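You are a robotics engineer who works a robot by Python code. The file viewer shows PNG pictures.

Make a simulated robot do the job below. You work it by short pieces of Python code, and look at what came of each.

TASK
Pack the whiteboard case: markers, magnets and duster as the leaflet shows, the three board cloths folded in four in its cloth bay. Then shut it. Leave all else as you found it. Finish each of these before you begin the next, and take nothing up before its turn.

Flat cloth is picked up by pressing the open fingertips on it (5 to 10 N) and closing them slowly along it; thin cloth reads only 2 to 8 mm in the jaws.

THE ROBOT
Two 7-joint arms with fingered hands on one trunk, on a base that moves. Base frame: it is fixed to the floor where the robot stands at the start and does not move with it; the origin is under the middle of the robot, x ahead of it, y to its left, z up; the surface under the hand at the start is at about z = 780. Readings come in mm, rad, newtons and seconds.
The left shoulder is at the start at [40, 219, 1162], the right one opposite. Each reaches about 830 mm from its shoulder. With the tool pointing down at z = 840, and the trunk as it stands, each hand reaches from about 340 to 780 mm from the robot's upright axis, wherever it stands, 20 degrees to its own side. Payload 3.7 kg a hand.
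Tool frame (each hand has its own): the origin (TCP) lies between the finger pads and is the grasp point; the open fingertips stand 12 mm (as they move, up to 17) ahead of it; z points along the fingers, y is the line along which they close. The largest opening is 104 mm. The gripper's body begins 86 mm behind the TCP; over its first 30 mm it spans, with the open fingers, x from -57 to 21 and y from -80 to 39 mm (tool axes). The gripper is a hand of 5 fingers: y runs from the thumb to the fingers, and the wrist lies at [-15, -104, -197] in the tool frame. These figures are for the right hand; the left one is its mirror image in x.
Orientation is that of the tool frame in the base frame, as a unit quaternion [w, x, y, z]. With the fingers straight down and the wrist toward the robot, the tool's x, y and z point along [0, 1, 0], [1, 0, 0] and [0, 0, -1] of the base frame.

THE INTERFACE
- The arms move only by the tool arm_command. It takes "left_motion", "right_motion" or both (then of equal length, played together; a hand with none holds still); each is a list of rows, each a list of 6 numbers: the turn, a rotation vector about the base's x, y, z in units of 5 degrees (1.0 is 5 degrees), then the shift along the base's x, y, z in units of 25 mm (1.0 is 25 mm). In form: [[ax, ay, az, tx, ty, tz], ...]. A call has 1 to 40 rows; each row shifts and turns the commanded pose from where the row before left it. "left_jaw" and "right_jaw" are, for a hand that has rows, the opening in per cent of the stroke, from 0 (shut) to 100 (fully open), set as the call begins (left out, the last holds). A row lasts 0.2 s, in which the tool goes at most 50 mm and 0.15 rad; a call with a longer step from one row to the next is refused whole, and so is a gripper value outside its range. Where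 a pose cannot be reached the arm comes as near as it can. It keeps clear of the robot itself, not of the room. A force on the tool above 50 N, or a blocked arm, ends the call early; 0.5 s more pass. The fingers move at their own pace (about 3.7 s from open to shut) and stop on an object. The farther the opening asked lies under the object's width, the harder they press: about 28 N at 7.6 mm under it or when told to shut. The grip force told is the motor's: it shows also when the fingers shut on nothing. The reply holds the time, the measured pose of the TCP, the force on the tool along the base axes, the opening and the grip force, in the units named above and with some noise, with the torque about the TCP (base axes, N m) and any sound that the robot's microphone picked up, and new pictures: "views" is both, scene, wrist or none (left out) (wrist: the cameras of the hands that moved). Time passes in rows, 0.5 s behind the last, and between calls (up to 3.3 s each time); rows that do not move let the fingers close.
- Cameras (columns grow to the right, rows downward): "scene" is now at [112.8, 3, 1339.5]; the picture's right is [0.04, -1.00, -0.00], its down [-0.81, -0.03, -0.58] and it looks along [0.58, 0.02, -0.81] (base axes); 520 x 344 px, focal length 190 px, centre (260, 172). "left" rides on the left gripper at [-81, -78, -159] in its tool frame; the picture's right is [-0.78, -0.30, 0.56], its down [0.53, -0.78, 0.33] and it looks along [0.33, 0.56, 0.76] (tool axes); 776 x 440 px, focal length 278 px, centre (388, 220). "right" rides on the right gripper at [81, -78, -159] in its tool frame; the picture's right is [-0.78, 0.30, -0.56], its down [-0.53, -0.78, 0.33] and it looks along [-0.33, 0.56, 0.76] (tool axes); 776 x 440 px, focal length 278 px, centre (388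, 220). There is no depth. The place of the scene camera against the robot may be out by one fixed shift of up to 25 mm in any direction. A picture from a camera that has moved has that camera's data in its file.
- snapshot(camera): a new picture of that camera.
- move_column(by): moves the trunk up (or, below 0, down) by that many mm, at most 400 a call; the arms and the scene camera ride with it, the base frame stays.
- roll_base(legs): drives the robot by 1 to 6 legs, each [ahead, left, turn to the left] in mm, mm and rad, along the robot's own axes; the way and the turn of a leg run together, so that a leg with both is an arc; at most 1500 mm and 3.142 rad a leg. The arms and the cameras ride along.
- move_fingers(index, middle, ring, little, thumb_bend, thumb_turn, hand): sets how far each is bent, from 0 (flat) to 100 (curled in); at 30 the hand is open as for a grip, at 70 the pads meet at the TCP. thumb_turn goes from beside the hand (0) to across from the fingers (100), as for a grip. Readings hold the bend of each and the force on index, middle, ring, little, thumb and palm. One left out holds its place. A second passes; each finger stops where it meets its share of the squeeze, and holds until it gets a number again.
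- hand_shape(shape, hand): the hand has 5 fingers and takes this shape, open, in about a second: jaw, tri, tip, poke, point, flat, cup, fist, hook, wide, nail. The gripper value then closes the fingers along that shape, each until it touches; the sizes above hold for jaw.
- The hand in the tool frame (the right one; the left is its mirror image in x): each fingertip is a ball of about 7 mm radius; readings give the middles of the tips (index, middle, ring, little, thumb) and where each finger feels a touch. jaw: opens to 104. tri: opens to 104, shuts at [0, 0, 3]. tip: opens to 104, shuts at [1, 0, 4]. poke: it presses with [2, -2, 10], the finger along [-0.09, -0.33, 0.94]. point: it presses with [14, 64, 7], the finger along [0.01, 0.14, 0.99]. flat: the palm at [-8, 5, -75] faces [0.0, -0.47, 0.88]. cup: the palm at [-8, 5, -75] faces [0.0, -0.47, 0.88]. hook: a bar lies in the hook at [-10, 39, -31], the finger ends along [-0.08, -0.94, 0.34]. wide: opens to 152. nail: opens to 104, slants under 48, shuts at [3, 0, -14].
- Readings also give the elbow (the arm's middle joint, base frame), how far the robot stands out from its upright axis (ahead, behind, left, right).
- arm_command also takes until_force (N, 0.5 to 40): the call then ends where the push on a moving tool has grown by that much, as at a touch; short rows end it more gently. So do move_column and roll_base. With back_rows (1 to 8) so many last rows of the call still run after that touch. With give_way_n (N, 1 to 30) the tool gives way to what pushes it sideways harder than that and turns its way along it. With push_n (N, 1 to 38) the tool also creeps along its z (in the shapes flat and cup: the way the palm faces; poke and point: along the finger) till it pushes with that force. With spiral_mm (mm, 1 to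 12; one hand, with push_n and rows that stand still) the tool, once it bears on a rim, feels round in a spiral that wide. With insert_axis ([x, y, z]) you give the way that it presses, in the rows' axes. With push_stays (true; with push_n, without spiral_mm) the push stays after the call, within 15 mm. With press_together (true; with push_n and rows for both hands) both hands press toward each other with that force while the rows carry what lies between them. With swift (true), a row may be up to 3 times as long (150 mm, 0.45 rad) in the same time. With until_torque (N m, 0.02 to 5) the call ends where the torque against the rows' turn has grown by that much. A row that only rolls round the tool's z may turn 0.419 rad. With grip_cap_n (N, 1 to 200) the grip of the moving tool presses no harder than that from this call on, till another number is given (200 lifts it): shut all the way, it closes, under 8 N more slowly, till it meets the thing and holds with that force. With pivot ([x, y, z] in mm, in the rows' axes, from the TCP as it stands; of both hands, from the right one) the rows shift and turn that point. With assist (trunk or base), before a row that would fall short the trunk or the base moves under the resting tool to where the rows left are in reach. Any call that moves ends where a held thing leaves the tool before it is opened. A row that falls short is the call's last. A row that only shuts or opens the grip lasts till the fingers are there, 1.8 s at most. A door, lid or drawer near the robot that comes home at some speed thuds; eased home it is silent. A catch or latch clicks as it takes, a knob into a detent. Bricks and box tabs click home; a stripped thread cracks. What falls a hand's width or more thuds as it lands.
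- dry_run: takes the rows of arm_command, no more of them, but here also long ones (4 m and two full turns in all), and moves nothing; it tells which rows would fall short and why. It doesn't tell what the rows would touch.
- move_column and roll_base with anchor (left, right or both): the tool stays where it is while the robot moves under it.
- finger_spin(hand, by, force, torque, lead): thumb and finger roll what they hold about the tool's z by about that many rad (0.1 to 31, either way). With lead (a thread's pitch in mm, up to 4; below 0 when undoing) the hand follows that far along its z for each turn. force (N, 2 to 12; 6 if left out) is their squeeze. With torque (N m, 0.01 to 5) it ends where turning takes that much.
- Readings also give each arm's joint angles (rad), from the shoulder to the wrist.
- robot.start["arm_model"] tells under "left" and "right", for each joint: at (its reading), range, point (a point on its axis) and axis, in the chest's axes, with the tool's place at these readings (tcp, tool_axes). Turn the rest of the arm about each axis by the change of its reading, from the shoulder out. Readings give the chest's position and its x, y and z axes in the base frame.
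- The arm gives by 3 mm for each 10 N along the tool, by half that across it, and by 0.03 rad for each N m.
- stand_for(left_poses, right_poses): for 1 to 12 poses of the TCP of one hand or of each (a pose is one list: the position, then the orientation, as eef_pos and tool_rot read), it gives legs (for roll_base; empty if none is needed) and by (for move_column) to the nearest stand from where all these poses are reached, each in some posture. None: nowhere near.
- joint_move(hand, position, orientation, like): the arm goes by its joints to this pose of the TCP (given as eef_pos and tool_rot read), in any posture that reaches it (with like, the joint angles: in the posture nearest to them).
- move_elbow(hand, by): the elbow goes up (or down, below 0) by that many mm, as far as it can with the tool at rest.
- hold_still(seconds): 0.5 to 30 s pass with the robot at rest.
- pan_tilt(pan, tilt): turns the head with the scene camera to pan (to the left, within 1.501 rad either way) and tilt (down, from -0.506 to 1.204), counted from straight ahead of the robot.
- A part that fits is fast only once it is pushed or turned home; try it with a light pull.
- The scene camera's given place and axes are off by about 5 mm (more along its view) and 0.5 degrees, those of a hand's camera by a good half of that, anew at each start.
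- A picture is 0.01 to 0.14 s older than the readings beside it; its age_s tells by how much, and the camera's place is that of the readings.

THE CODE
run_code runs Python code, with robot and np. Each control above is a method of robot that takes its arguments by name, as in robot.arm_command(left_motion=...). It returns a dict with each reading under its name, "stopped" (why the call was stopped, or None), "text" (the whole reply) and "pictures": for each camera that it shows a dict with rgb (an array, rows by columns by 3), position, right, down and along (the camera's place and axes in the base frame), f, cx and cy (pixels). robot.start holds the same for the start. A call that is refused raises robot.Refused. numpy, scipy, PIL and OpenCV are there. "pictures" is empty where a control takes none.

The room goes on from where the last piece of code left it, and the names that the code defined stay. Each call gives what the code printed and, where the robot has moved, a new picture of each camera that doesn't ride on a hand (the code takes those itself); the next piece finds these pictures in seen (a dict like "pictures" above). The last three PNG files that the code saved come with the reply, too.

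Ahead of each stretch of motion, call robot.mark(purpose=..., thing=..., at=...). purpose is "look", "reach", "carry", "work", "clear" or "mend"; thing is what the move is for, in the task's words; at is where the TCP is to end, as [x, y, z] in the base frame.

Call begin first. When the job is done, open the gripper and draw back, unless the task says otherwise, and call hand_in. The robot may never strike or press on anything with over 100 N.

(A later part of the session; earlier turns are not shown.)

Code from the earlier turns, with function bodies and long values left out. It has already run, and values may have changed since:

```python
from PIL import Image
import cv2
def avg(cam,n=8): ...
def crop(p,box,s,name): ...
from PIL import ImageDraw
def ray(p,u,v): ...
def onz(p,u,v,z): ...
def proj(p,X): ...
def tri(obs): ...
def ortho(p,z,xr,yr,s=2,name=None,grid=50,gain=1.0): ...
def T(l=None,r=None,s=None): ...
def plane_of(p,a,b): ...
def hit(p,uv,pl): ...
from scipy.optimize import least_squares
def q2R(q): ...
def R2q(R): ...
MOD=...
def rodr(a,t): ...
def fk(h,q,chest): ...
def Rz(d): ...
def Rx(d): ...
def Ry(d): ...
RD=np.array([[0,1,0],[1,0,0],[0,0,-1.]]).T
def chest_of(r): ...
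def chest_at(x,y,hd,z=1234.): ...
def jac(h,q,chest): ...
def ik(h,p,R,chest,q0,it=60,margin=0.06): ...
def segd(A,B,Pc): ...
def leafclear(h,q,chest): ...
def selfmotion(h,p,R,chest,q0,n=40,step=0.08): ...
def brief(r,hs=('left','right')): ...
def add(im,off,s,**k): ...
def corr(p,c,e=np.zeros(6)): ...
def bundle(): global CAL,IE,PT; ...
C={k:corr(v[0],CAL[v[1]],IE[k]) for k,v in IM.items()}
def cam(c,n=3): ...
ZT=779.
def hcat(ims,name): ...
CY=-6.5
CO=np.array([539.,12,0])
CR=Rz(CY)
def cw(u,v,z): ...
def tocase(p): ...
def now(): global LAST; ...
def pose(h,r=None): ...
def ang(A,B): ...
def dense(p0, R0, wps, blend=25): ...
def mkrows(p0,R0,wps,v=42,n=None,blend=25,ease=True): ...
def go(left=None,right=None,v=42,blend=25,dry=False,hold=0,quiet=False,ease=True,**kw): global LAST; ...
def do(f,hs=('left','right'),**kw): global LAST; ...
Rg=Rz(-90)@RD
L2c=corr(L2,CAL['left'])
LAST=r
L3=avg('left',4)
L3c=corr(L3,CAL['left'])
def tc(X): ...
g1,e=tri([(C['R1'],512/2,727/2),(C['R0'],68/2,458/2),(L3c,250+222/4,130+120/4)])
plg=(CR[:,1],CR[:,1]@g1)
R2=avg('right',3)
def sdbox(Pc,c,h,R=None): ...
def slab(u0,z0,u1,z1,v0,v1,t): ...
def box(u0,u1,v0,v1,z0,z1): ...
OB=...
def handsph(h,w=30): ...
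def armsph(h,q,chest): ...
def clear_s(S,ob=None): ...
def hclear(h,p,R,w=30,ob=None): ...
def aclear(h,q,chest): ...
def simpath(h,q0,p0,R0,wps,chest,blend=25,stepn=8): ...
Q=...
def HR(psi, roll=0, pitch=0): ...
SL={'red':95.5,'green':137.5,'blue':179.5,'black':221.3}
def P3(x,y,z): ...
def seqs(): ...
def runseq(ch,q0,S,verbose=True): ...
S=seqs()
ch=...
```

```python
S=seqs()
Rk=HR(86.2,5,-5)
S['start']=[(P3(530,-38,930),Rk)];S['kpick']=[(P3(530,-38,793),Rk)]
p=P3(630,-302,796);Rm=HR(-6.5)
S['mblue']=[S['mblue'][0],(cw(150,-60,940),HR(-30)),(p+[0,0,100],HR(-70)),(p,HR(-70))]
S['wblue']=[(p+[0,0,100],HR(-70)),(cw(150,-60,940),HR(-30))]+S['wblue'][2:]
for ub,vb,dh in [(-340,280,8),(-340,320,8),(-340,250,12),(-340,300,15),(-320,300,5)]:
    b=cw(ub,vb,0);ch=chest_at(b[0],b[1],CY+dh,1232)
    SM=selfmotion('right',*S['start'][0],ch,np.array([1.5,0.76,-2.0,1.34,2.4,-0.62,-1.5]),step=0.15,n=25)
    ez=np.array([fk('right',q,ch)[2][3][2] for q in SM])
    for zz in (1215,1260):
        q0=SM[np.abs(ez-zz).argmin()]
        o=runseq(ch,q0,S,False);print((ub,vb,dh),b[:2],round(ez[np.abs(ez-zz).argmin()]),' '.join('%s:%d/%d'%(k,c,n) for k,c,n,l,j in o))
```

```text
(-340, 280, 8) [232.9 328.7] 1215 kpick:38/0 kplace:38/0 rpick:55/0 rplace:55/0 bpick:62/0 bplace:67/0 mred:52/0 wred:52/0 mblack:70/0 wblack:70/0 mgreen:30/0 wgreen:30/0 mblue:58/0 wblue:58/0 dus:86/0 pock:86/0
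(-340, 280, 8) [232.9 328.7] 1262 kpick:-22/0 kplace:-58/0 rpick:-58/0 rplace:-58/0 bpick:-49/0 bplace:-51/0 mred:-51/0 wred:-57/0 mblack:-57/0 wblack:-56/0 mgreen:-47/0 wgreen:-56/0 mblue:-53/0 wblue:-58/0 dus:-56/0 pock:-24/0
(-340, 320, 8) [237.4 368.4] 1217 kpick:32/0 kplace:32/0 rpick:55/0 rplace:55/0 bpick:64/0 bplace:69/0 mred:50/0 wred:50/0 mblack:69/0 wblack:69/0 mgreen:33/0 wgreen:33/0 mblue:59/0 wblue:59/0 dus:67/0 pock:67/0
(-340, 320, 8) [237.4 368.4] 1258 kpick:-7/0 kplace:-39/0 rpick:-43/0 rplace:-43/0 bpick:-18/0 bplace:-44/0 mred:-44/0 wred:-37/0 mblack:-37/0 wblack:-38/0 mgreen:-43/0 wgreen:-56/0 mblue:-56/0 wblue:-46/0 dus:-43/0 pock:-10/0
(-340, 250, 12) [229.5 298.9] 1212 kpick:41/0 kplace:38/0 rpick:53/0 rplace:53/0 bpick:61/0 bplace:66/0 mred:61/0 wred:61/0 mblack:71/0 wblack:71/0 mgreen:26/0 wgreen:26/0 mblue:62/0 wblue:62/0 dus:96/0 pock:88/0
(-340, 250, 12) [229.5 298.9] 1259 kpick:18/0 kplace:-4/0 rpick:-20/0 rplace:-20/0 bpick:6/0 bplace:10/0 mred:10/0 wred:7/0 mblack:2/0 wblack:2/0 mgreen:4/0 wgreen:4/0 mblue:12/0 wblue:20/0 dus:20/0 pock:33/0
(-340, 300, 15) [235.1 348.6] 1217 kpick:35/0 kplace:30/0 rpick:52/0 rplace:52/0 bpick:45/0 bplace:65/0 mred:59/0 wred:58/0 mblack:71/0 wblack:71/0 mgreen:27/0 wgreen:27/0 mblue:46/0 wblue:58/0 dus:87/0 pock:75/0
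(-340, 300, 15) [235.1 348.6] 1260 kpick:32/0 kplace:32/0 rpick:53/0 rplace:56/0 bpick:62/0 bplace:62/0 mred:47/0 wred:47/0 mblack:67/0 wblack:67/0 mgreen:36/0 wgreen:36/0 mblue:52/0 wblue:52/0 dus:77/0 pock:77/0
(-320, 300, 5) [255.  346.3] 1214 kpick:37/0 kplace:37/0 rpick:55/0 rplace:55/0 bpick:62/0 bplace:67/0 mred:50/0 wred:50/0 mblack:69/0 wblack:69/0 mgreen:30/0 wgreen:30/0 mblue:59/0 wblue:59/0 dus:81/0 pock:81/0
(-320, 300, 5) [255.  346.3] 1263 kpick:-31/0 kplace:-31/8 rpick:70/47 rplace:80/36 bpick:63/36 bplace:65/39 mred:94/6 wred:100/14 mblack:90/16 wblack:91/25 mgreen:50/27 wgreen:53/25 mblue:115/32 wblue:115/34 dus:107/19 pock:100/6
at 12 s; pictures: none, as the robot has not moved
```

```python
STAND=(235,320,3.0);chF=chest_at(*STAND,1232);chN=chest_of(LAST)
SM=selfmotion('right',*S['start'][0],chF,np.array([1.5,0.76,-2.0,1.34,2.4,-0.62,-1.5]),step=0.1,n=35)
ez=np.array([fk('right',q,chF)[2][3][2] for q in SM]);q0=SM[np.abs(ez-1212).argmin()]
qn=np.array(LAST['right_joint angles'])
def jcheck(h,qa,qb,ch,w=104,n=21):
    out=[]
    for t in np.linspace(0,1,n):
        q=qa*(1-t)+qb*t;p,R,pts,_=fk(h,q,ch);out.append((round(t,2),p.round().tolist(),pts[3].round().tolist(),aclear(h,q,ch),hclear(h,p,R,w)))
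    return out
for hp,hr in [(P3(600,-30,1090),HR(70)),(P3(650,-20,1090),HR(45))]:
    Q,ok=simpath('right',q0,*S['start'][0],[(hp,hr)],chF);qh=Q[-1];print(qh.round(2).tolist(),all(ok))
    for o in jcheck('right',qn,qh,chN,n=11):print(o)
    for t in np.linspace(0,1,6):
        ch=chest_at(28*(1-t)+235*t,230*(1-t)+320*t,3*t,1232);p,R,pts,_=fk('right',qh,ch);print('  roll',p,aclear('right',qh,ch),hclear('right',p,R,104))
```

```text
[2.14, 1.64, -1.93, 1.93, 2.1, -1.36, -0.87] True
(np.float64(0.0), [508.0, -73.0, 1044.0], [246.0, -100.0, 994.0], (36.2, 'gus1', 7), (27.5, 'leaf', 13))
(np.float64(0.1), [529.0, -47.0, 1094.0], [271.0, -134.0, 1036.0], (46.0, 'leaf', 7), (66.2, 'leaf', 13))
(np.float64(0.2), [536.0, -30.0, 1126.0], [284.0, -166.0, 1081.0], (51.9, 'leaf', 7), (98.9, 'leaf', 13))
(np.float64(0.3), [532.0, -27.0, 1141.0], [285.0, -195.0, 1126.0], (68.6, 'leaf', 7), (119.2, 'leaf', 13))
(np.float64(0.4), [522.0, -38.0, 1145.0], [273.0, -223.0, 1169.0], (99.1, 'leaf', 7), (128.1, 'leaf', 13))
(np.float64(0.5), [506.0, -61.0, 1142.0], [251.0, -247.0, 1205.0], (109.8, 'wallR', 8), (124.1, 'leaf', 18))
(np.float64(0.6), [483.0, -90.0, 1134.0], [221.0, -268.0, 1232.0], (88.4, 'wallR', 8), (97.6, 'leaf', 18))
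(np.float64(0.7), [455.0, -117.0, 1124.0], [183.0, -285.0, 1249.0], (69.6, 'wallR', 8), (69.2, 'leaf', 18))
(np.float64(0.8), [424.0, -137.0, 1112.0], [143.0, -297.0, 1253.0], (54.1, 'wallR', 8), (44.3, 'leaf', 18))
(np.float64(0.9), [396.0, -144.0, 1099.0], [104.0, -305.0, 1245.0], (42.5, 'wallR', 8), (30.6, 'leaf', 18))
(np.float64(1.0), [374.0, -139.0, 1089.0], [68.0, -307.0, 1224.0], (35.6, 'wallR', 8), (32.5, 'leaf', 19))
  roll [ 374.1 -138.5 1090. ] (36.3, 'wallR', 8) (33.5, 'leaf', 19)
  roll [ 419.4 -116.9 1090. ] (59.9, 'wallR', 8) (34.0, 'leaf', 13)
  roll [ 464.6  -95.2 1090. ] (83.5, 'wallR', 8) (51.1, 'leaf', 13)
  roll [ 509.8  -73.5 1090. ] (107.2, 'wallR', 8) (84.9, 'leaf', 13)
  roll [ 554.9  -51.8 1090. ] (131.0, 'wallR', 8) (124.1, 'leaf', 13)
  roll [ 600.  -30. 1090.] (125.4, 'leaf', 7) (156.1, 'lid', 21)
[2.12, 1.58, -1.93, 1.97, 1.86, -1.14, -0.36] True
(np.float64(0.0), [508.0, -73.0, 1044.0], [246.0, -100.0, 994.0], (36.2, 'gus1', 7), (27.5, 'leaf', 13))
(np.float64(0.1), [534.0, -45.0, 1097.0], [271.0, -132.0, 1035.0], (45.6, 'leaf', 7), (70.0, 'leaf', 13))
(np.float64(0.2), [545.0, -23.0, 1132.0], [285.0, -162.0, 1079.0], (50.5, 'leaf', 7), (104.1, 'leaf', 13))
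(np.float64(0.3), [546.0, -12.0, 1150.0], [287.0, -191.0, 1123.0], (65.6, 'leaf', 7), (124.2, 'leaf', 13))
(np.float64(0.4), [540.0, -17.0, 1155.0], [278.0, -217.0, 1165.0], (94.0, 'leaf', 7), (132.0, 'leaf', 13))
(np.float64(0.5), [529.0, -34.0, 1151.0], [259.0, -241.0, 1201.0], (116.1, 'wallR', 8), (129.8, 'leaf', 13))
(np.float64(0.6), [513.0, -60.0, 1142.0], [230.0, -262.0, 1230.0], (95.0, 'wallR', 8), (119.2, 'leaf', 13))
(np.float64(0.7), [492.0, -89.0, 1130.0], [196.0, -280.0, 1248.0], (76.0, 'wallR', 8), (101.3, 'leaf', 13))
(np.float64(0.8), [468.0, -113.0, 1117.0], [158.0, -293.0, 1255.0], (59.8, 'wallR', 8), (78.0, 'leaf', 13))
(np.float64(0.9), [444.0, -128.0, 1102.0], [119.0, -302.0, 1251.0], (47.0, 'wallR', 8), (53.8, 'leaf', 13))
(np.float64(1.0), [424.0, -132.0, 1089.0], [84.0, -307.0, 1234.0], (38.3, 'wallR', 8), (35.9, 'leaf', 13))
  roll [ 424.6 -131.2 1090. ] (38.9, 'wallR', 8) (36.8, 'leaf', 13)
  roll [ 469.8 -109.  1090. ] (62.7, 'wallR', 8) (42.1, 'leaf', 13)
  roll [ 514.9  -86.8 1090. ] (86.5, 'wallR', 8) (70.8, 'leaf', 13)
  roll [ 560.   -64.6 1090. ] (110.4, 'wallR', 8) (108.5, 'leaf', 13)
  roll [ 605.   -42.3 1090. ] (134.3, 'wallR', 8) (143.7, 'lid', 19)
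  roll [ 650.  -20. 1090.] (127.7, 'leaf', 7) (102.6, 'lid', 19)
at 12 s; pictures: none, as the robot has not moved
```

```python
print(q0.round(2).tolist())
def summ(o): return 'arm %s hand %s'%(min(x[3] for x in o),min(x[4] for x in o))
for hp,hr,zz in [(P3(445,-110,1085),HR(30),1180),(P3(440,-110,1085),HR(45),1190)]:
    SM=selfmotion('right',hp,hr,chN,np.array([1.3,0.9,-1.0,2.0,1.2,-1.5,-0.3]),step=0.1,n=35)
    ez=np.array([fk('right',q,chN)[2][3][2] for q in SM]);qh=SM[np.abs(ez-zz).argmin()];print(qh.round(2).tolist(),fk('right',qh,chN)[2][3])
    o=jcheck('right',qn,qh,chN);print('swing',summ(o[1:]),[x[1] for x in o[::4]])
    for t in np.linspace(0,1,6):
        ch=chest_at(28*(1-t)+235*t,230*(1-t)+320*t,3*t,1232);p,R,pts,_=fk('right',qh,ch);print('  roll',p,aclear('right',qh,ch),hclear('right',p,R,104))
    o=jcheck('right',qh,q0,chF,w=50);print('down',summ(o),[x[1] for x in o[::4]])
```

```text
[1.93, 1.71, -2.29, 1.87, 2.2, -1.18, -1.51]
[0.48, 1.37, -0.19, 2.05, 1.54, -1.28, 0.02] [ 116.  -299.2 1181.4]
swing arm (45.2, 'gus1', 7) hand (23.3, 'leaf', 13) [[508.0, -73.0, 1044.0], [512.0, -90.0, 1056.0], [506.0, -99.0, 1065.0], [491.0, -104.0, 1071.0], [469.0, -108.0, 1076.0], [445.0, -110.0, 1085.0]]
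  roll [ 445.4 -109.4 1086.2] (45.9, 'wallR', 8) (30.5, 'leaf', 13)
  roll [ 490.3  -87.1 1086.2] (69.9, 'wallR', 8) (43.8, 'leaf', 13)
  roll [ 535.2  -64.7 1086.2] (94.1, 'wallR', 8) (76.5, 'leaf', 13)
  roll [ 580.   -42.2 1086.2] (116.9, 'leaf', 7) (115.3, 'leaf', 13)
  roll [ 624.8  -19.7 1086.2] (87.8, 'leaf', 7) (118.7, 'lid', 19)
  roll [ 669.6    2.8 1086.2] (68.2, 'leaf', 7) (77.9, 'lid', 19)
down arm (68.2, 'leaf', 7) hand (41.8, 'leaf', 24) [[670.0, 3.0, 1086.0], [649.0, -1.0, 1054.0], [622.0, -18.0, 1024.0], [592.0, -37.0, 994.0], [560.0, -46.0, 963.0], [530.0, -38.0, 930.0]]
[0.6, 1.39, -0.32, 1.96, 1.74, -1.28, -0.32] [ 118.9 -300.1 1190.3]
swing arm (44.6, 'gus1', 7) hand (24.5, 'leaf', 13) [[508.0, -73.0, 1044.0], [514.0, -82.0, 1057.0], [507.0, -88.0, 1063.0], [489.0, -93.0, 1067.0], [465.0, -100.0, 1073.0], [440.0, -110.0, 1085.0]]
  roll [ 440.4 -109.4 1086.2] (45.9, 'wallR', 8) (30.1, 'leaf', 13)
  roll [ 485.3  -87.1 1086.2] (70.0, 'wallR', 8) (47.5, 'leaf', 13)
  roll [ 530.2  -64.8 1086.2] (94.2, 'wallR', 8) (81.8, 'leaf', 13)
  roll [ 575.   -42.4 1086.2] (118.4, 'wallR', 8) (121.1, 'leaf', 13)
  roll [ 619.8  -19.9 1086.2] (93.6, 'leaf', 7) (133.1, 'lid', 19)
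  roll [ 664.6    2.5 1086.2] (75.8, 'leaf', 7) (92.4, 'lid', 19)
down arm (69.8, 'leaf', 13) hand (41.8, 'leaf', 24) [[665.0, 3.0, 1086.0], [646.0, -5.0, 1056.0], [622.0, -22.0, 1027.0], [593.0, -39.0, 996.0], [561.0, -46.0, 964.0], [530.0, -38.0, 930.0]]
at 12 s; pictures: none, as the robot has not moved
```

```python
hp,hr=P3(470,-100,1092),HR(45)
SM=selfmotion('right',hp,hr,chN,np.array([1.3,0.9,-1.0,2.0,1.2,-1.5,-0.3]),step=0.1,n=35)
qh=SM[np.abs(np.array([q[0] for q in SM])-1.35).argmin()];print(qh.round(2).tolist(),fk('right',qh,chN)[2][3])
o=jcheck('right',qn,qh,chN);print('swing',summ(o[1:]),[x[1] for x in o[::4]])
mins=[]
for t in np.linspace(0,1,6):
    ch=chest_at(28*(1-t)+235*t,230*(1-t)+320*t,3*t,1232);p,R,pts,_=fk('right',qh,ch);mins+=[aclear('right',qh,ch)[0],hclear('right',p,R,104)[0]]
print(mins,p)
o2=jcheck('right',qh,q0,chF,w=50);print('down',summ(o2),[x[1] for x in o2[::4]])
assert min(mins)>25 and min(x[3][0] for x in o)>25 and min(x[4][0] for x in o)>20
robot.mark(purpose='carry',thing='green marker',at=[636,139,858])
Rgs=HR(-96.5)
r=go(left=[([378,110,850],Rg),([420,140,940],Rz(-98)@RD)]);print(r['left_fingertips'],r.get('left_touch'))
robot.mark(purpose='reach',thing='black marker',at=[530,-38,795])
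r=do('joint_move',('right',),hand='right',position=hp.tolist(),orientation=R2q(hr),like=qh.tolist())
crop(avg('left',3),(0,0,776,440),2,'a.png')
```

```text
[1.35, 1.38, -1.14, 1.87, 1.8, -1.18, -0.33] [ 144.  -297.6 1224. ]
swing arm (40.3, 'gus1', 7) hand (39.4, 'leaf', 13) [[508.0, -73.0, 1044.0], [536.0, -44.0, 1091.0], [538.0, -29.0, 1106.0], [522.0, -37.0, 1102.0], [497.0, -64.0, 1094.0], [470.0, -100.0, 1092.0]]
[53.3, 45.5, 77.6, 73.5, 102.1, 110.4, 126.5, 147.5, 113.6, 106.9, 104.8, 66.3] [ 694.    14.1 1093.2]
down arm (69.8, 'leaf', 13) hand (41.8, 'leaf', 24) [[694.0, 14.0, 1093.0], [667.0, -9.0, 1057.0], [635.0, -29.0, 1023.0], [601.0, -42.0, 990.0], [565.0, -45.0, 959.0], [530.0, -38.0, 930.0]]
t=14.7 stopped=None base=[25.4, 236.6, 0.002] chest=[30.7, 229.3, 1232.0]
 left pos=[419.9, 138.8, 937.8] F=[0.1, 0.1, -0.2] w=11.5 gf=9.9 ff=[5.1, 5.6, 0.0, 0.1, 10.5, 0.1] elbow=[317.9, 488.1, 1041.1] q=[0.887, 0.173, -1.016, 1.655, 1.206, -1.388, -0.529]
 extra: {'left_touch': [[-7.7, 7.1, 4.2], [8.1, 6.9, 4.5], None, None, [0.1, -10.6, 2.9]], "left joints allow a turn about the tool's z of": [2.618, -1.745]}
[[-7.2, 11.7, 4.1], [7.4, 12.4, 3.6], [25.4, -4.8, -65.8], [36.8, -5.9, -70.5], [0.4, -15.8, 3.0]] [[-7.7, 7.1, 4.2], [8.1, 6.9, 4.5], None, None, [0.1, -10.6, 2.9]]
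t=18.0 stopped=None base=[25.4, 236.6, 0.002] chest=[30.2, 228.6, 1231.9]
 right pos=[469.6, -100.1, 1091.5] F=[0.2, -0.4, -0.2] w=103.6 gf=0.1 ff=[0.0, 0.1, 0.0, 0.1, 0.0, 0.0] elbow=[142.2, -296.8, 1223.1] q=[1.33, 1.389, -1.103, 1.881, 1.789, -1.185, -0.316]
 extra: {'left_touch': [[-8.1, 6.3, 4.0], [7.4, 6.7, 3.4], None, None, [0.0, -10.8, 4.1]]}
at 18 s; pictures: scene, a.png
```

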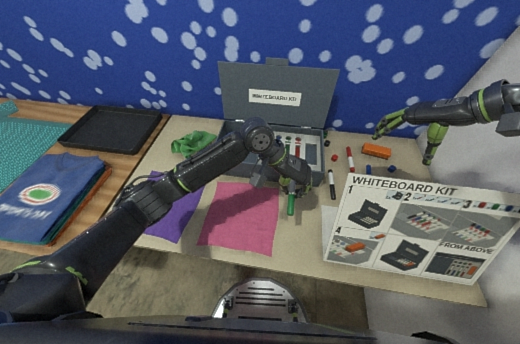

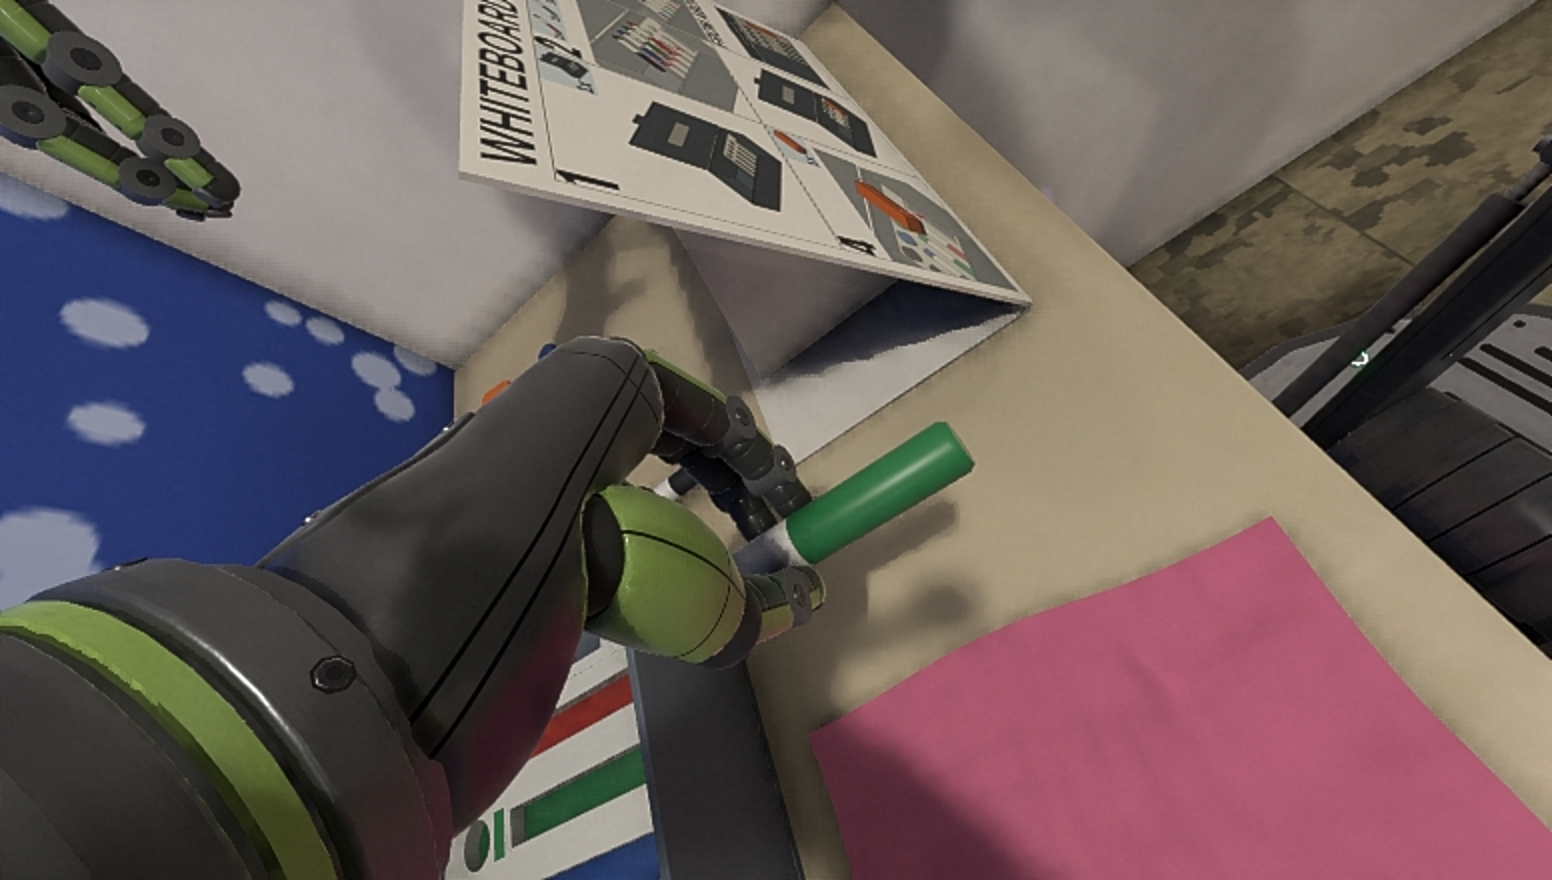

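```python
L4=cam('left',8);S4=cam('scene',12)
def line2(pa,a,b,pb,c,d):
    pl=plane_of(pa,np.array(a)/2,np.array(b)/2);return hit(pb,np.array(c)/2,pl),hit(pb,np.array(d)/2,pl)
print('strut',line2(L2c,(1270,487),(1552,303),L4,(1285,408),(1545,172)))
print('rail',line2(L2c,(1330,485),(1552,340),L4,(1305,428),(1552,200)))
def leafview(p,s=3):
    a=np.arange(0,430,1/s);b=np.arange(0,305,1/s);A,B=np.meshgrid(a,b)
    o=cw(-122,-9,1042);dn=CR@np.array([-149,0,-264.]);dn/=np.linalg.norm(dn)
    W=o+A[...,None]*(-CR[:,1])+B[...,None]*dn;uv=proj(p,W)
    return Image.fromarray(cv2.remap(p['rgb'],(uv[...,0]-.5).astype(np.float32),(uv[...,1]-.5).astype(np.float32),cv2.INTER_CUBIC))
leafview(S4).save('a.png');leafview(L4).save('b.png')
```

```text
strut (array([ 72.1,  61.9, 328.5]), array([-244.4,   13.7,  332.4]))
rail (array([ 64.7,  83.6, 294.5]), array([-226.3,   38.1,  326.5]))
at 18 s; pictures: a.png, b.png
```

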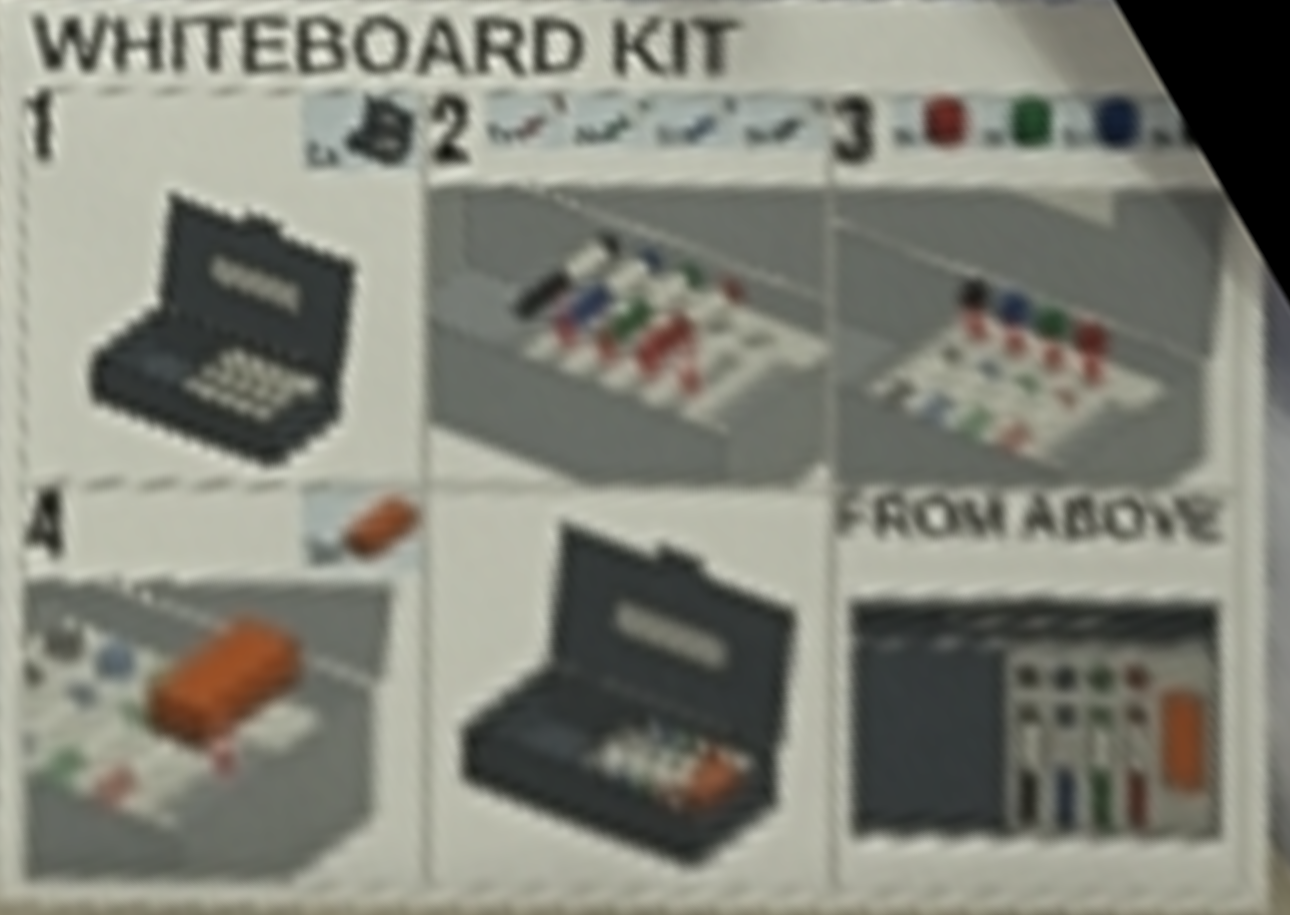

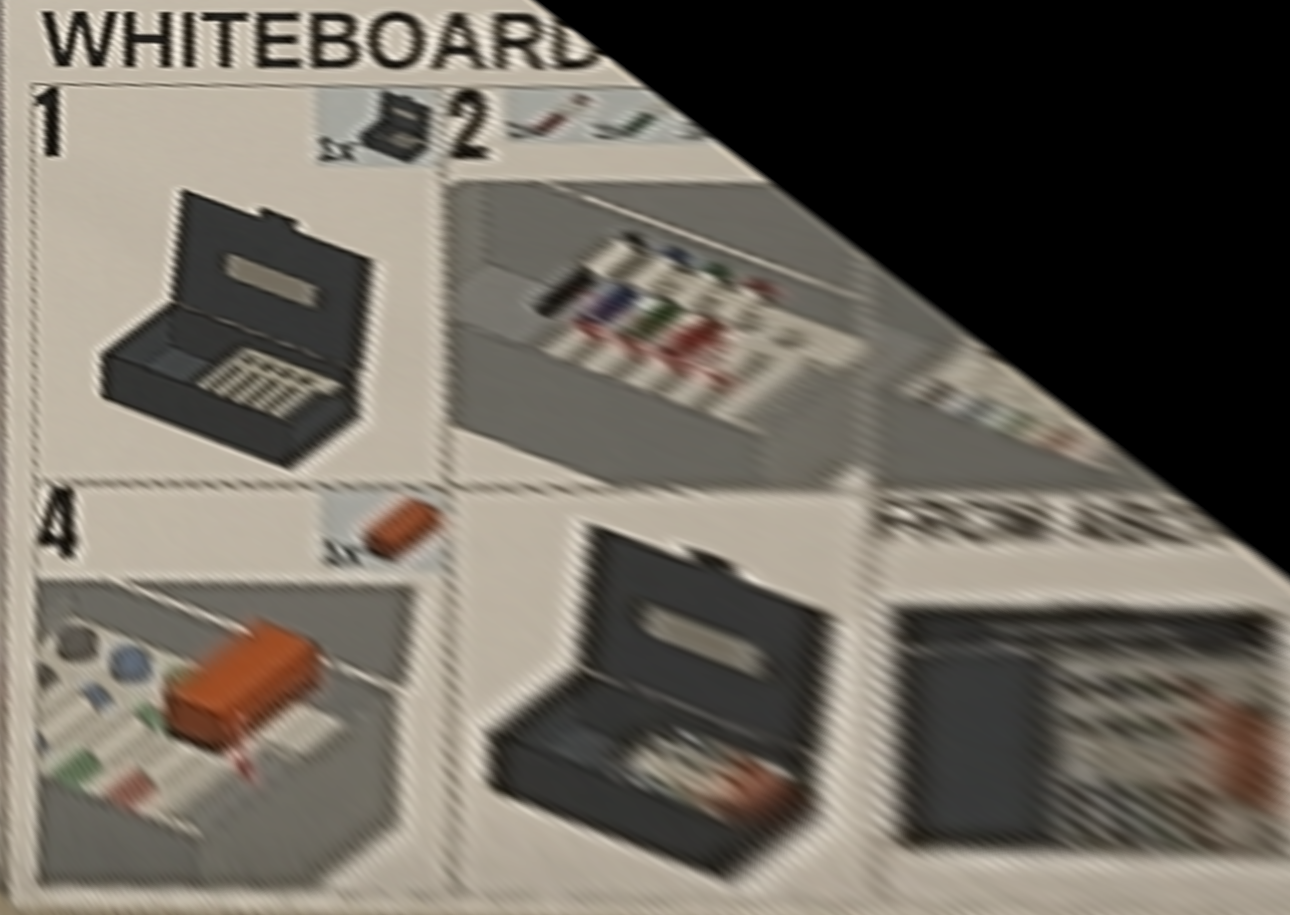

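```python
for x in (850,950,1050,1150,1250,1400):
    r_=robot.stand_for(left_poses=[[x,520,900]+R2q(RD)],right_poses=[[x,120,900]+R2q(RD)]);print(x,r_['text'].replace('\n',' '))
```

```text
850 legs: [[225.0, 0.0, 0.0]] by: 0.0
950 legs: [[300.0, 150.0, 0.0]] by: 0.0
1050 legs: None by: None
1150 legs: None by: None
1250 legs: None by: None
1400 legs: None by: None
at 18 s; pictures: scene
```

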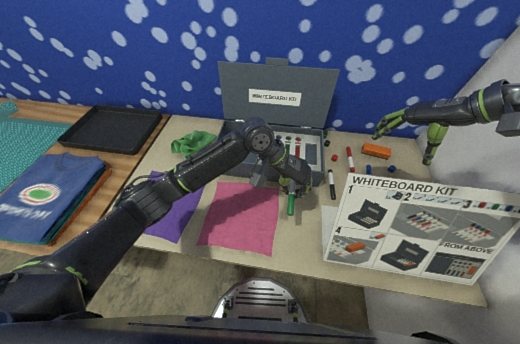

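```python
robot.mark(purpose='carry',thing='green marker',at=[636,139,858])
r=do('roll_base',legs=[[209,86,0.05]])
print(r['text'][-400:])
L5=cam('left',4);R5=cam('right',4)
crop(L5,(0,0,776,440),2,'a.png');crop(R5,(0,0,776,440),2,'b.png')
```

```text
t=20.3 stopped=None base=[233.7, 319.7, 0.046] chest=[239.7, 318.7, 1231.9]
 left pos=[634.2, 249.1, 937.0] F=[0.1, -0.2, -0.3] w=9.8 gf=10.6 ff=[4.5, 5.9, 0.0, 0.1, 10.4, 0.1] elbow=[513.1, 592.0, 1041.0] q=[0.885, 0.176, -1.012, 1.651, 1.21, -1.386, -0.532]
 right pos=[695.3, 13.0, 1091.6] F=[0.1, -0.5, -0.1] w=103.6 gf=0.1 ff=[0.0, 0.0, 0.0, 0.0, 0.0, 0.0] elbow=[377.0, -201.0, 1223.0] q=[1.332, 1.386, -1.103, 1.88, 1.787, -1.187, -0.314]
 extra: {'left_touch': [[-9.2, 6.5, 2.8], [8.0, 7.3, 3.9], None, None, [-0.2, -11.2, 4.2]]}
0]]
right_joint angles: [1.332, 1.386, -1.103, 1.88, 1.787, -1.187, -0.314]
right_elbow: [377.0, -201.0, 1223.0]
trunk travel left (down, up): [-470.0, 2.0]
robot x, y, heading: [233.7, 319.7, 0.046]
stands out: [520.0, 290.0, 330.0, 600.0]
chest position: [239.7, 318.7, 1231.9]
chest axes: [[0.9988, 0.0494, -0.0034], [-0.0494, 0.9988, 0.0014], [0.0034, -0.0013, 1.0]]
head pan, tilt: [0.04, 0.946]
at 20 s; pictures: scene, a.png, b.png
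```

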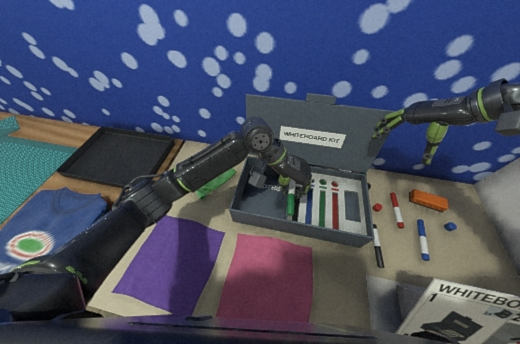

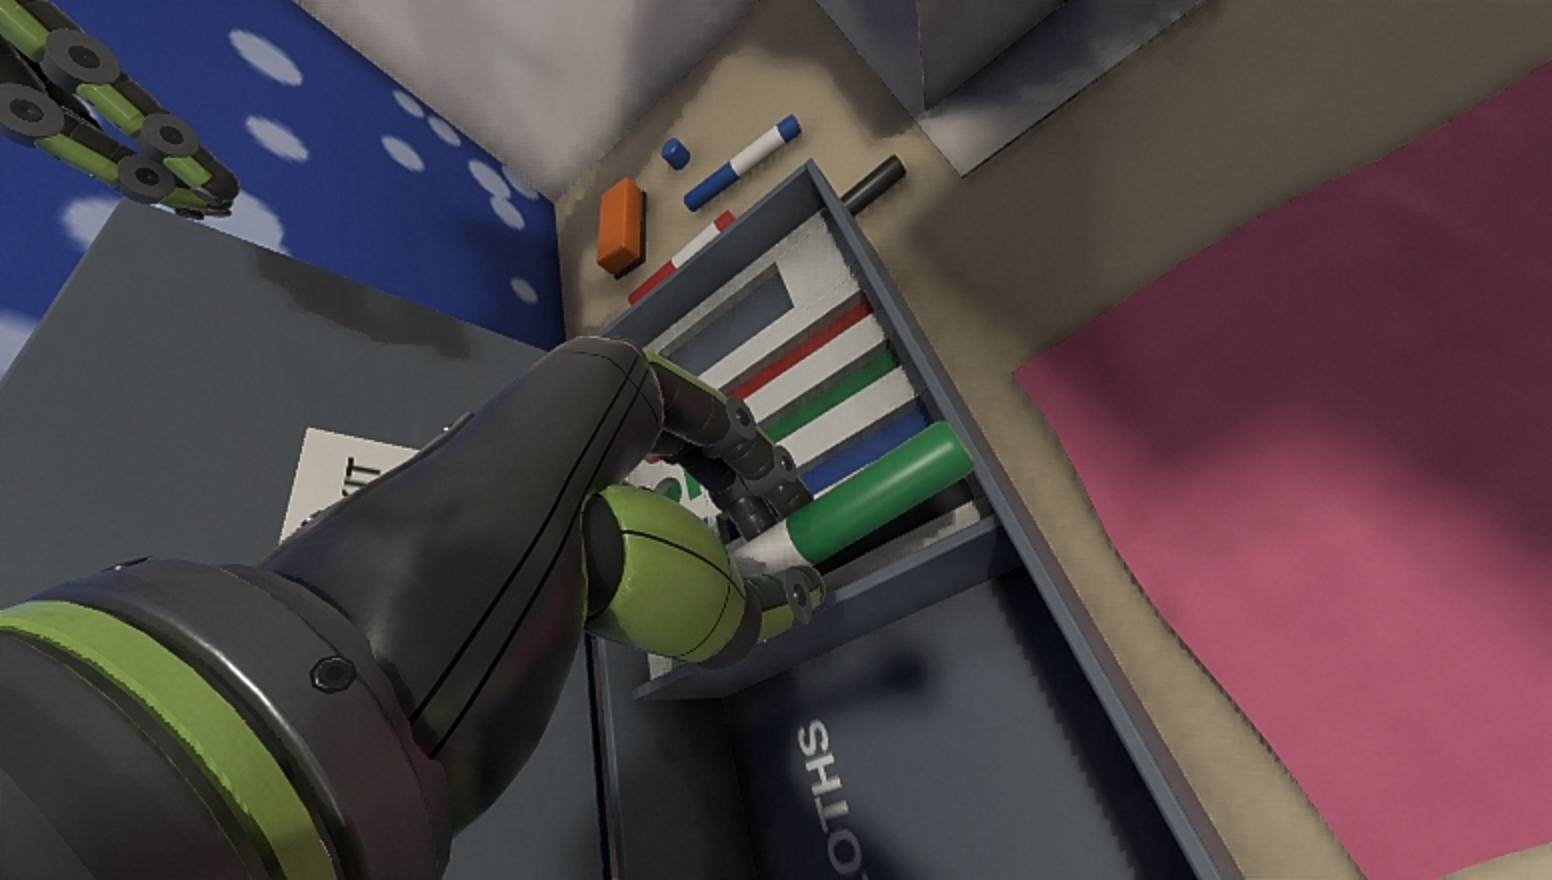

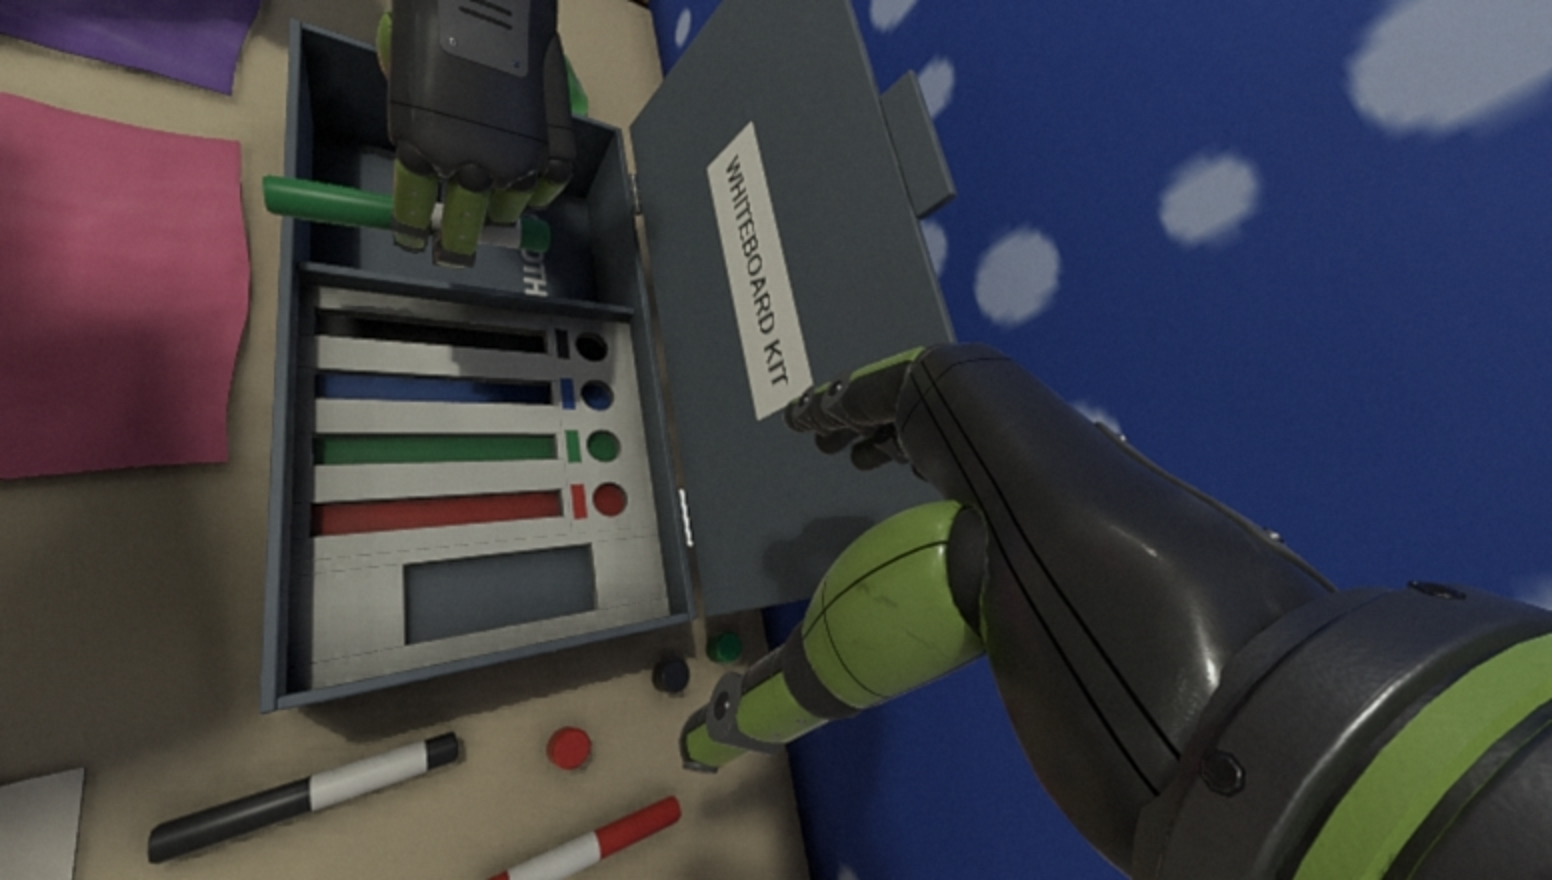

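```python
from scipy.ndimage import map_coordinates,gaussian_filter
ZI=846.3
def model_pts(skip=()):
    E=[] # (point, outward normal from dark feature to bright top, has wall)
    def seg(a,b,n,wall,step=4):
        a=np.array(a,float);b=np.array(b,float);k=max(2,int(np.linalg.norm(b-a)/step))
        for t in (np.arange(k)+.5)/k:E.append((np.r_[a+(b-a)*t,ZI],np.r_[n,0.],wall))
    def rect(u0,u1,v0,v1,wall,step=4,m=2,front=True):
        seg((u0+m,v0),(u1-m,v0),(0,-1),wall,step);seg((u0+m,v1),(u1-m,v1),(0,1),wall,step);seg((u1,v0+m),(u1,v1-m),(1,0),wall,min(step,4))
        if front:seg((u0,v0+m),(u0,v1-m),(-1,0),wall,min(step,4))
    for k,v in SL.items():
        rect(158.3,167.3,v-12.7,v+12.7,False,3)
        if 's'+k not in skip:rect(22,151,v-10.15,v+10.15,True,6,front=False)
        if 'w'+k not in skip:
            for a in np.arange(0,2*np.pi,0.3):E.append((np.array([185.5+13.2*np.cos(a),v+13.2*np.sin(a),ZI]),np.array([np.cos(a),np.sin(a),0]),True))
    if 'pocket' not in skip:rect(56,167.5,18.5,65,True,4)
    return np.array([cw(*e[0]) for e in E]),np.array([CR@e[1] for e in E]),np.array([e[2] for e in E])
def fitcase(p,skip=(),name=None,sp=3.,sr=0.004,mask=None,first=7):
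    X,N,Wl=model_pts(skip);g=gaussian_filter(p['rgb'].astype(float).min(2),0.6)
    keep=~Wl|(((p['position']-X)*N).sum(1)>3);X=X[keep];N=N[keep];e=np.zeros(6);H,Wd=g.shape
    for rad in(first,4,2,1.5,1.5):
        q=corr(p,np.zeros(6),e);uv=proj(q,X);Tn=np.cross(N,[0,0,1.]);t=proj(q,X+Tn)-uv;t/=np.linalg.norm(t,axis=1)[:,None]
        n=np.stack([t[:,1],-t[:,0]],1);n*=np.sign(((proj(q,X+N)-uv)*n).sum(1))[:,None]
        s=np.arange(-rad-.5,rad+.51,.25);Q=uv[:,None]+s[None,:,None]*n[:,None]
        I=map_coordinates(g,[Q[...,1]-.5,Q[...,0]-.5],order=1,mode='nearest');G=(I[:,4:]-I[:,:-4]);ss=s[2:-2]
        j=(G*np.exp(-.5*(ss/(rad*1.0))**2)).argmax(1);ar=np.arange(len(X));gm=G[ar,j]
        wgt=np.clip(G-0.6*gm[:,None],0,None)*(np.abs(ss[None]-ss[j][:,None])<1.3);off=(wgt*ss).sum(1)/(wgt.sum(1)+1e-9)
        ok=(gm>10)&(uv[:,0]>3)&(uv[:,0]<Wd-3)&(uv[:,1]>3)&(uv[:,1]<H-3)&(I.max(1)>60)
        if mask is not None: ok&=~mask[np.clip(uv[:,1].astype(int),0,H-1),np.clip(uv[:,0].astype(int),0,Wd-1)]
        tg=uv+off[:,None]*n
        f=lambda e:np.r_[(((proj(corr(p,np.zeros(6),e),X[ok])-tg[ok])*n[ok]).sum(1))/0.4,e[:3]/sp*2,e[3:]/sr*2]
        e=least_squares(f,e,loss='cauchy',f_scale=max(1.5,rad),x_scale=[1,1,1,.003,.003,.003]).x
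    res=f(e)[:ok.sum()]*.4;q=corr(p,np.zeros(6),e)
    sh=np.array(q['position'])-p['position']
    print('fit n=%d med=%.2f px dpos=%s drot=%s'%(ok.sum(),np.median(np.abs(res)),sh,np.degrees(e[3:]).round(2).tolist()))
    if name:
        uv=proj(q,X);lo=np.clip(uv.min(0)-25,0,[Wd,H]).astype(int);hi=np.clip(uv.max(0)+25,0,[Wd,H]).astype(int);s=min(5,1400/(hi-lo).max())
        im=Image.fromarray(p['rgb']).crop((*lo,*hi));im=im.resize((int(im.width*s),int(im.height*s)),Image.BICUBIC);D=ImageDraw.Draw(im)
        for a,o in zip((uv-lo)*s,ok):D.ellipse([a[0]-2,a[1]-2,a[0]+2,a[1]+2],fill=(0,255,255) if o else (255,0,255))
        im.save(name)
    q['e']=e;q['p0']=np.array(p['position']);return q
R5f=fitcase(R5,name='a.png')
ortho(tocase(R5f),ZI,(-10,230),(-10,270),5,'b.png',grid=10,gain=1.5)
```

```text
fit n=216 med=0.11 px dpos=[-2.   3.2 -4.1] drot=[-0.58, -0.04, 0.67]
at 20 s; pictures: a.png, b.png
```

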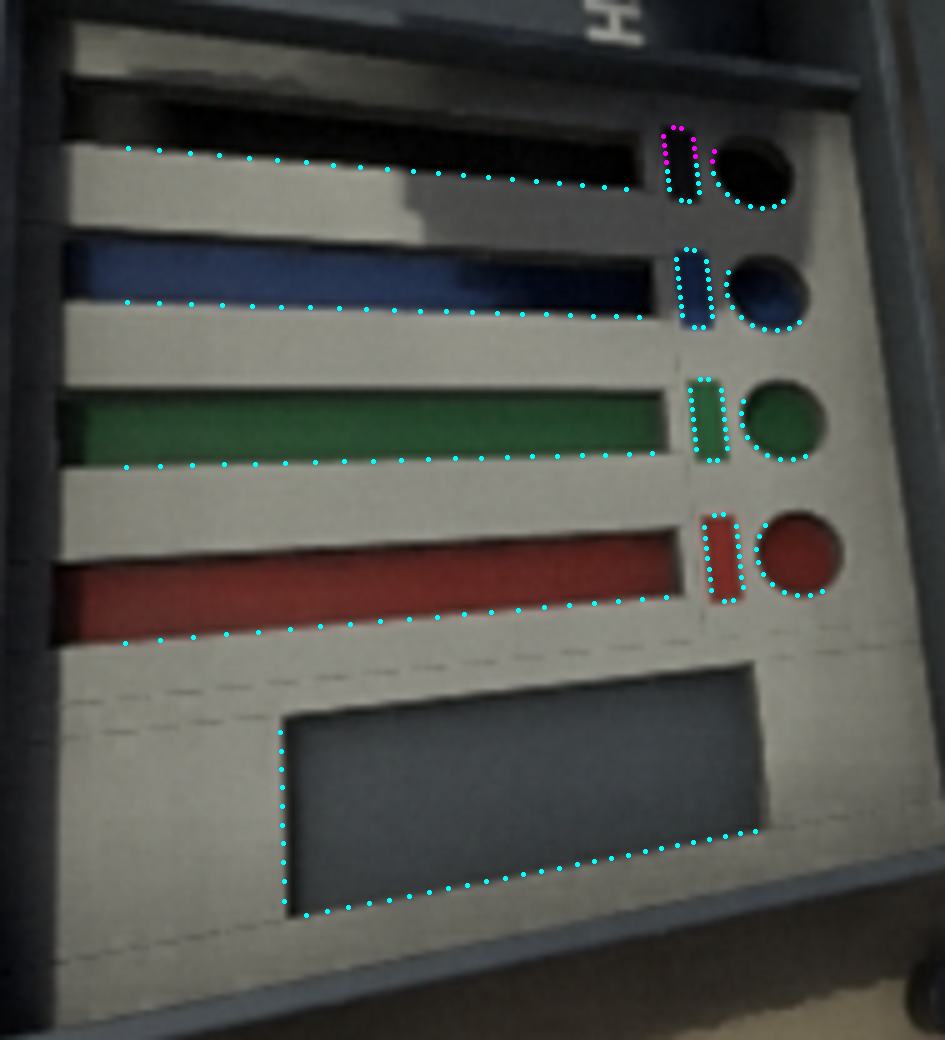

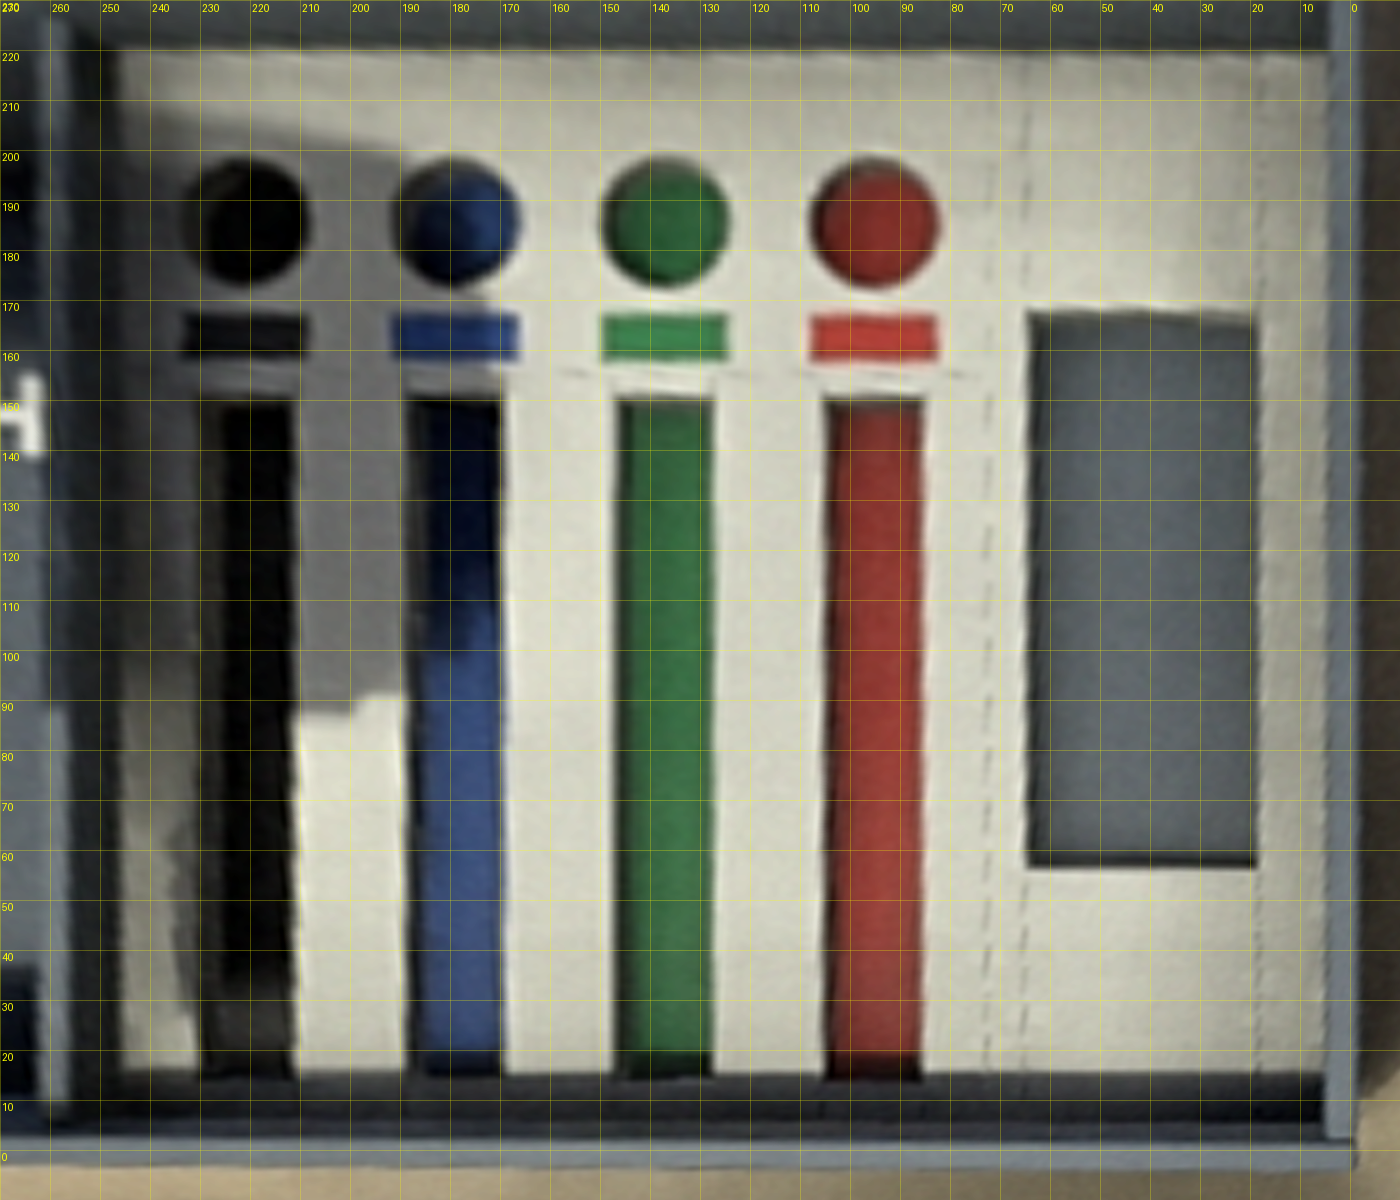

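```python
R5=cam('right',12);R5f=fitcase(R5)
ortho(tocase(R5f),ZI,(-5,35),(70,240),8,'a.png',grid=10,gain=4.5)
Rgs=HR(-96.5)
r=go(left=[(cw(81,160,925),Rgs),(cw(81,135,885),Rgs)])
L6=cam('left',4);R6=cam('right',4)
R6f=fitcase(R6);
crop(L6,(250,130,620,400),4,'b.png');crop(R6,(100,80,380,330),5,'c.png')
```

```text
fit n=217 med=0.12 px dpos=[-2.   3.6 -3.9] drot=[-0.64, -0.03, 0.67]
t=22.5 stopped=None base=[233.7, 319.7, 0.046] chest=[238.5, 317.5, 1232.3]
 left pos=[633.3, 137.3, 886.3] F=[0.0, 0.1, -0.1] w=9.8 gf=9.5 ff=[4.6, 5.9, 0.0, 0.1, 10.3, 0.0] elbow=[537.1, 510.1, 1072.1] q=[1.021, -0.08, -1.326, 1.272, 1.272, -1.079, -0.545]
 extra: {'left_touch': [[-9.3, 7.7, 4.3], [8.3, 7.7, 3.6], None, None, [0.8, -11.0, 4.5]], "left joints allow a turn about the tool's z of": [0.698, -1.571]}
fit n=133 med=0.15 px dpos=[-1.9 -0.2 -5. ] drot=[-0.1, -0.05, 0.66]
at 22 s; pictures: scene, a.png, b.png, c.png
```

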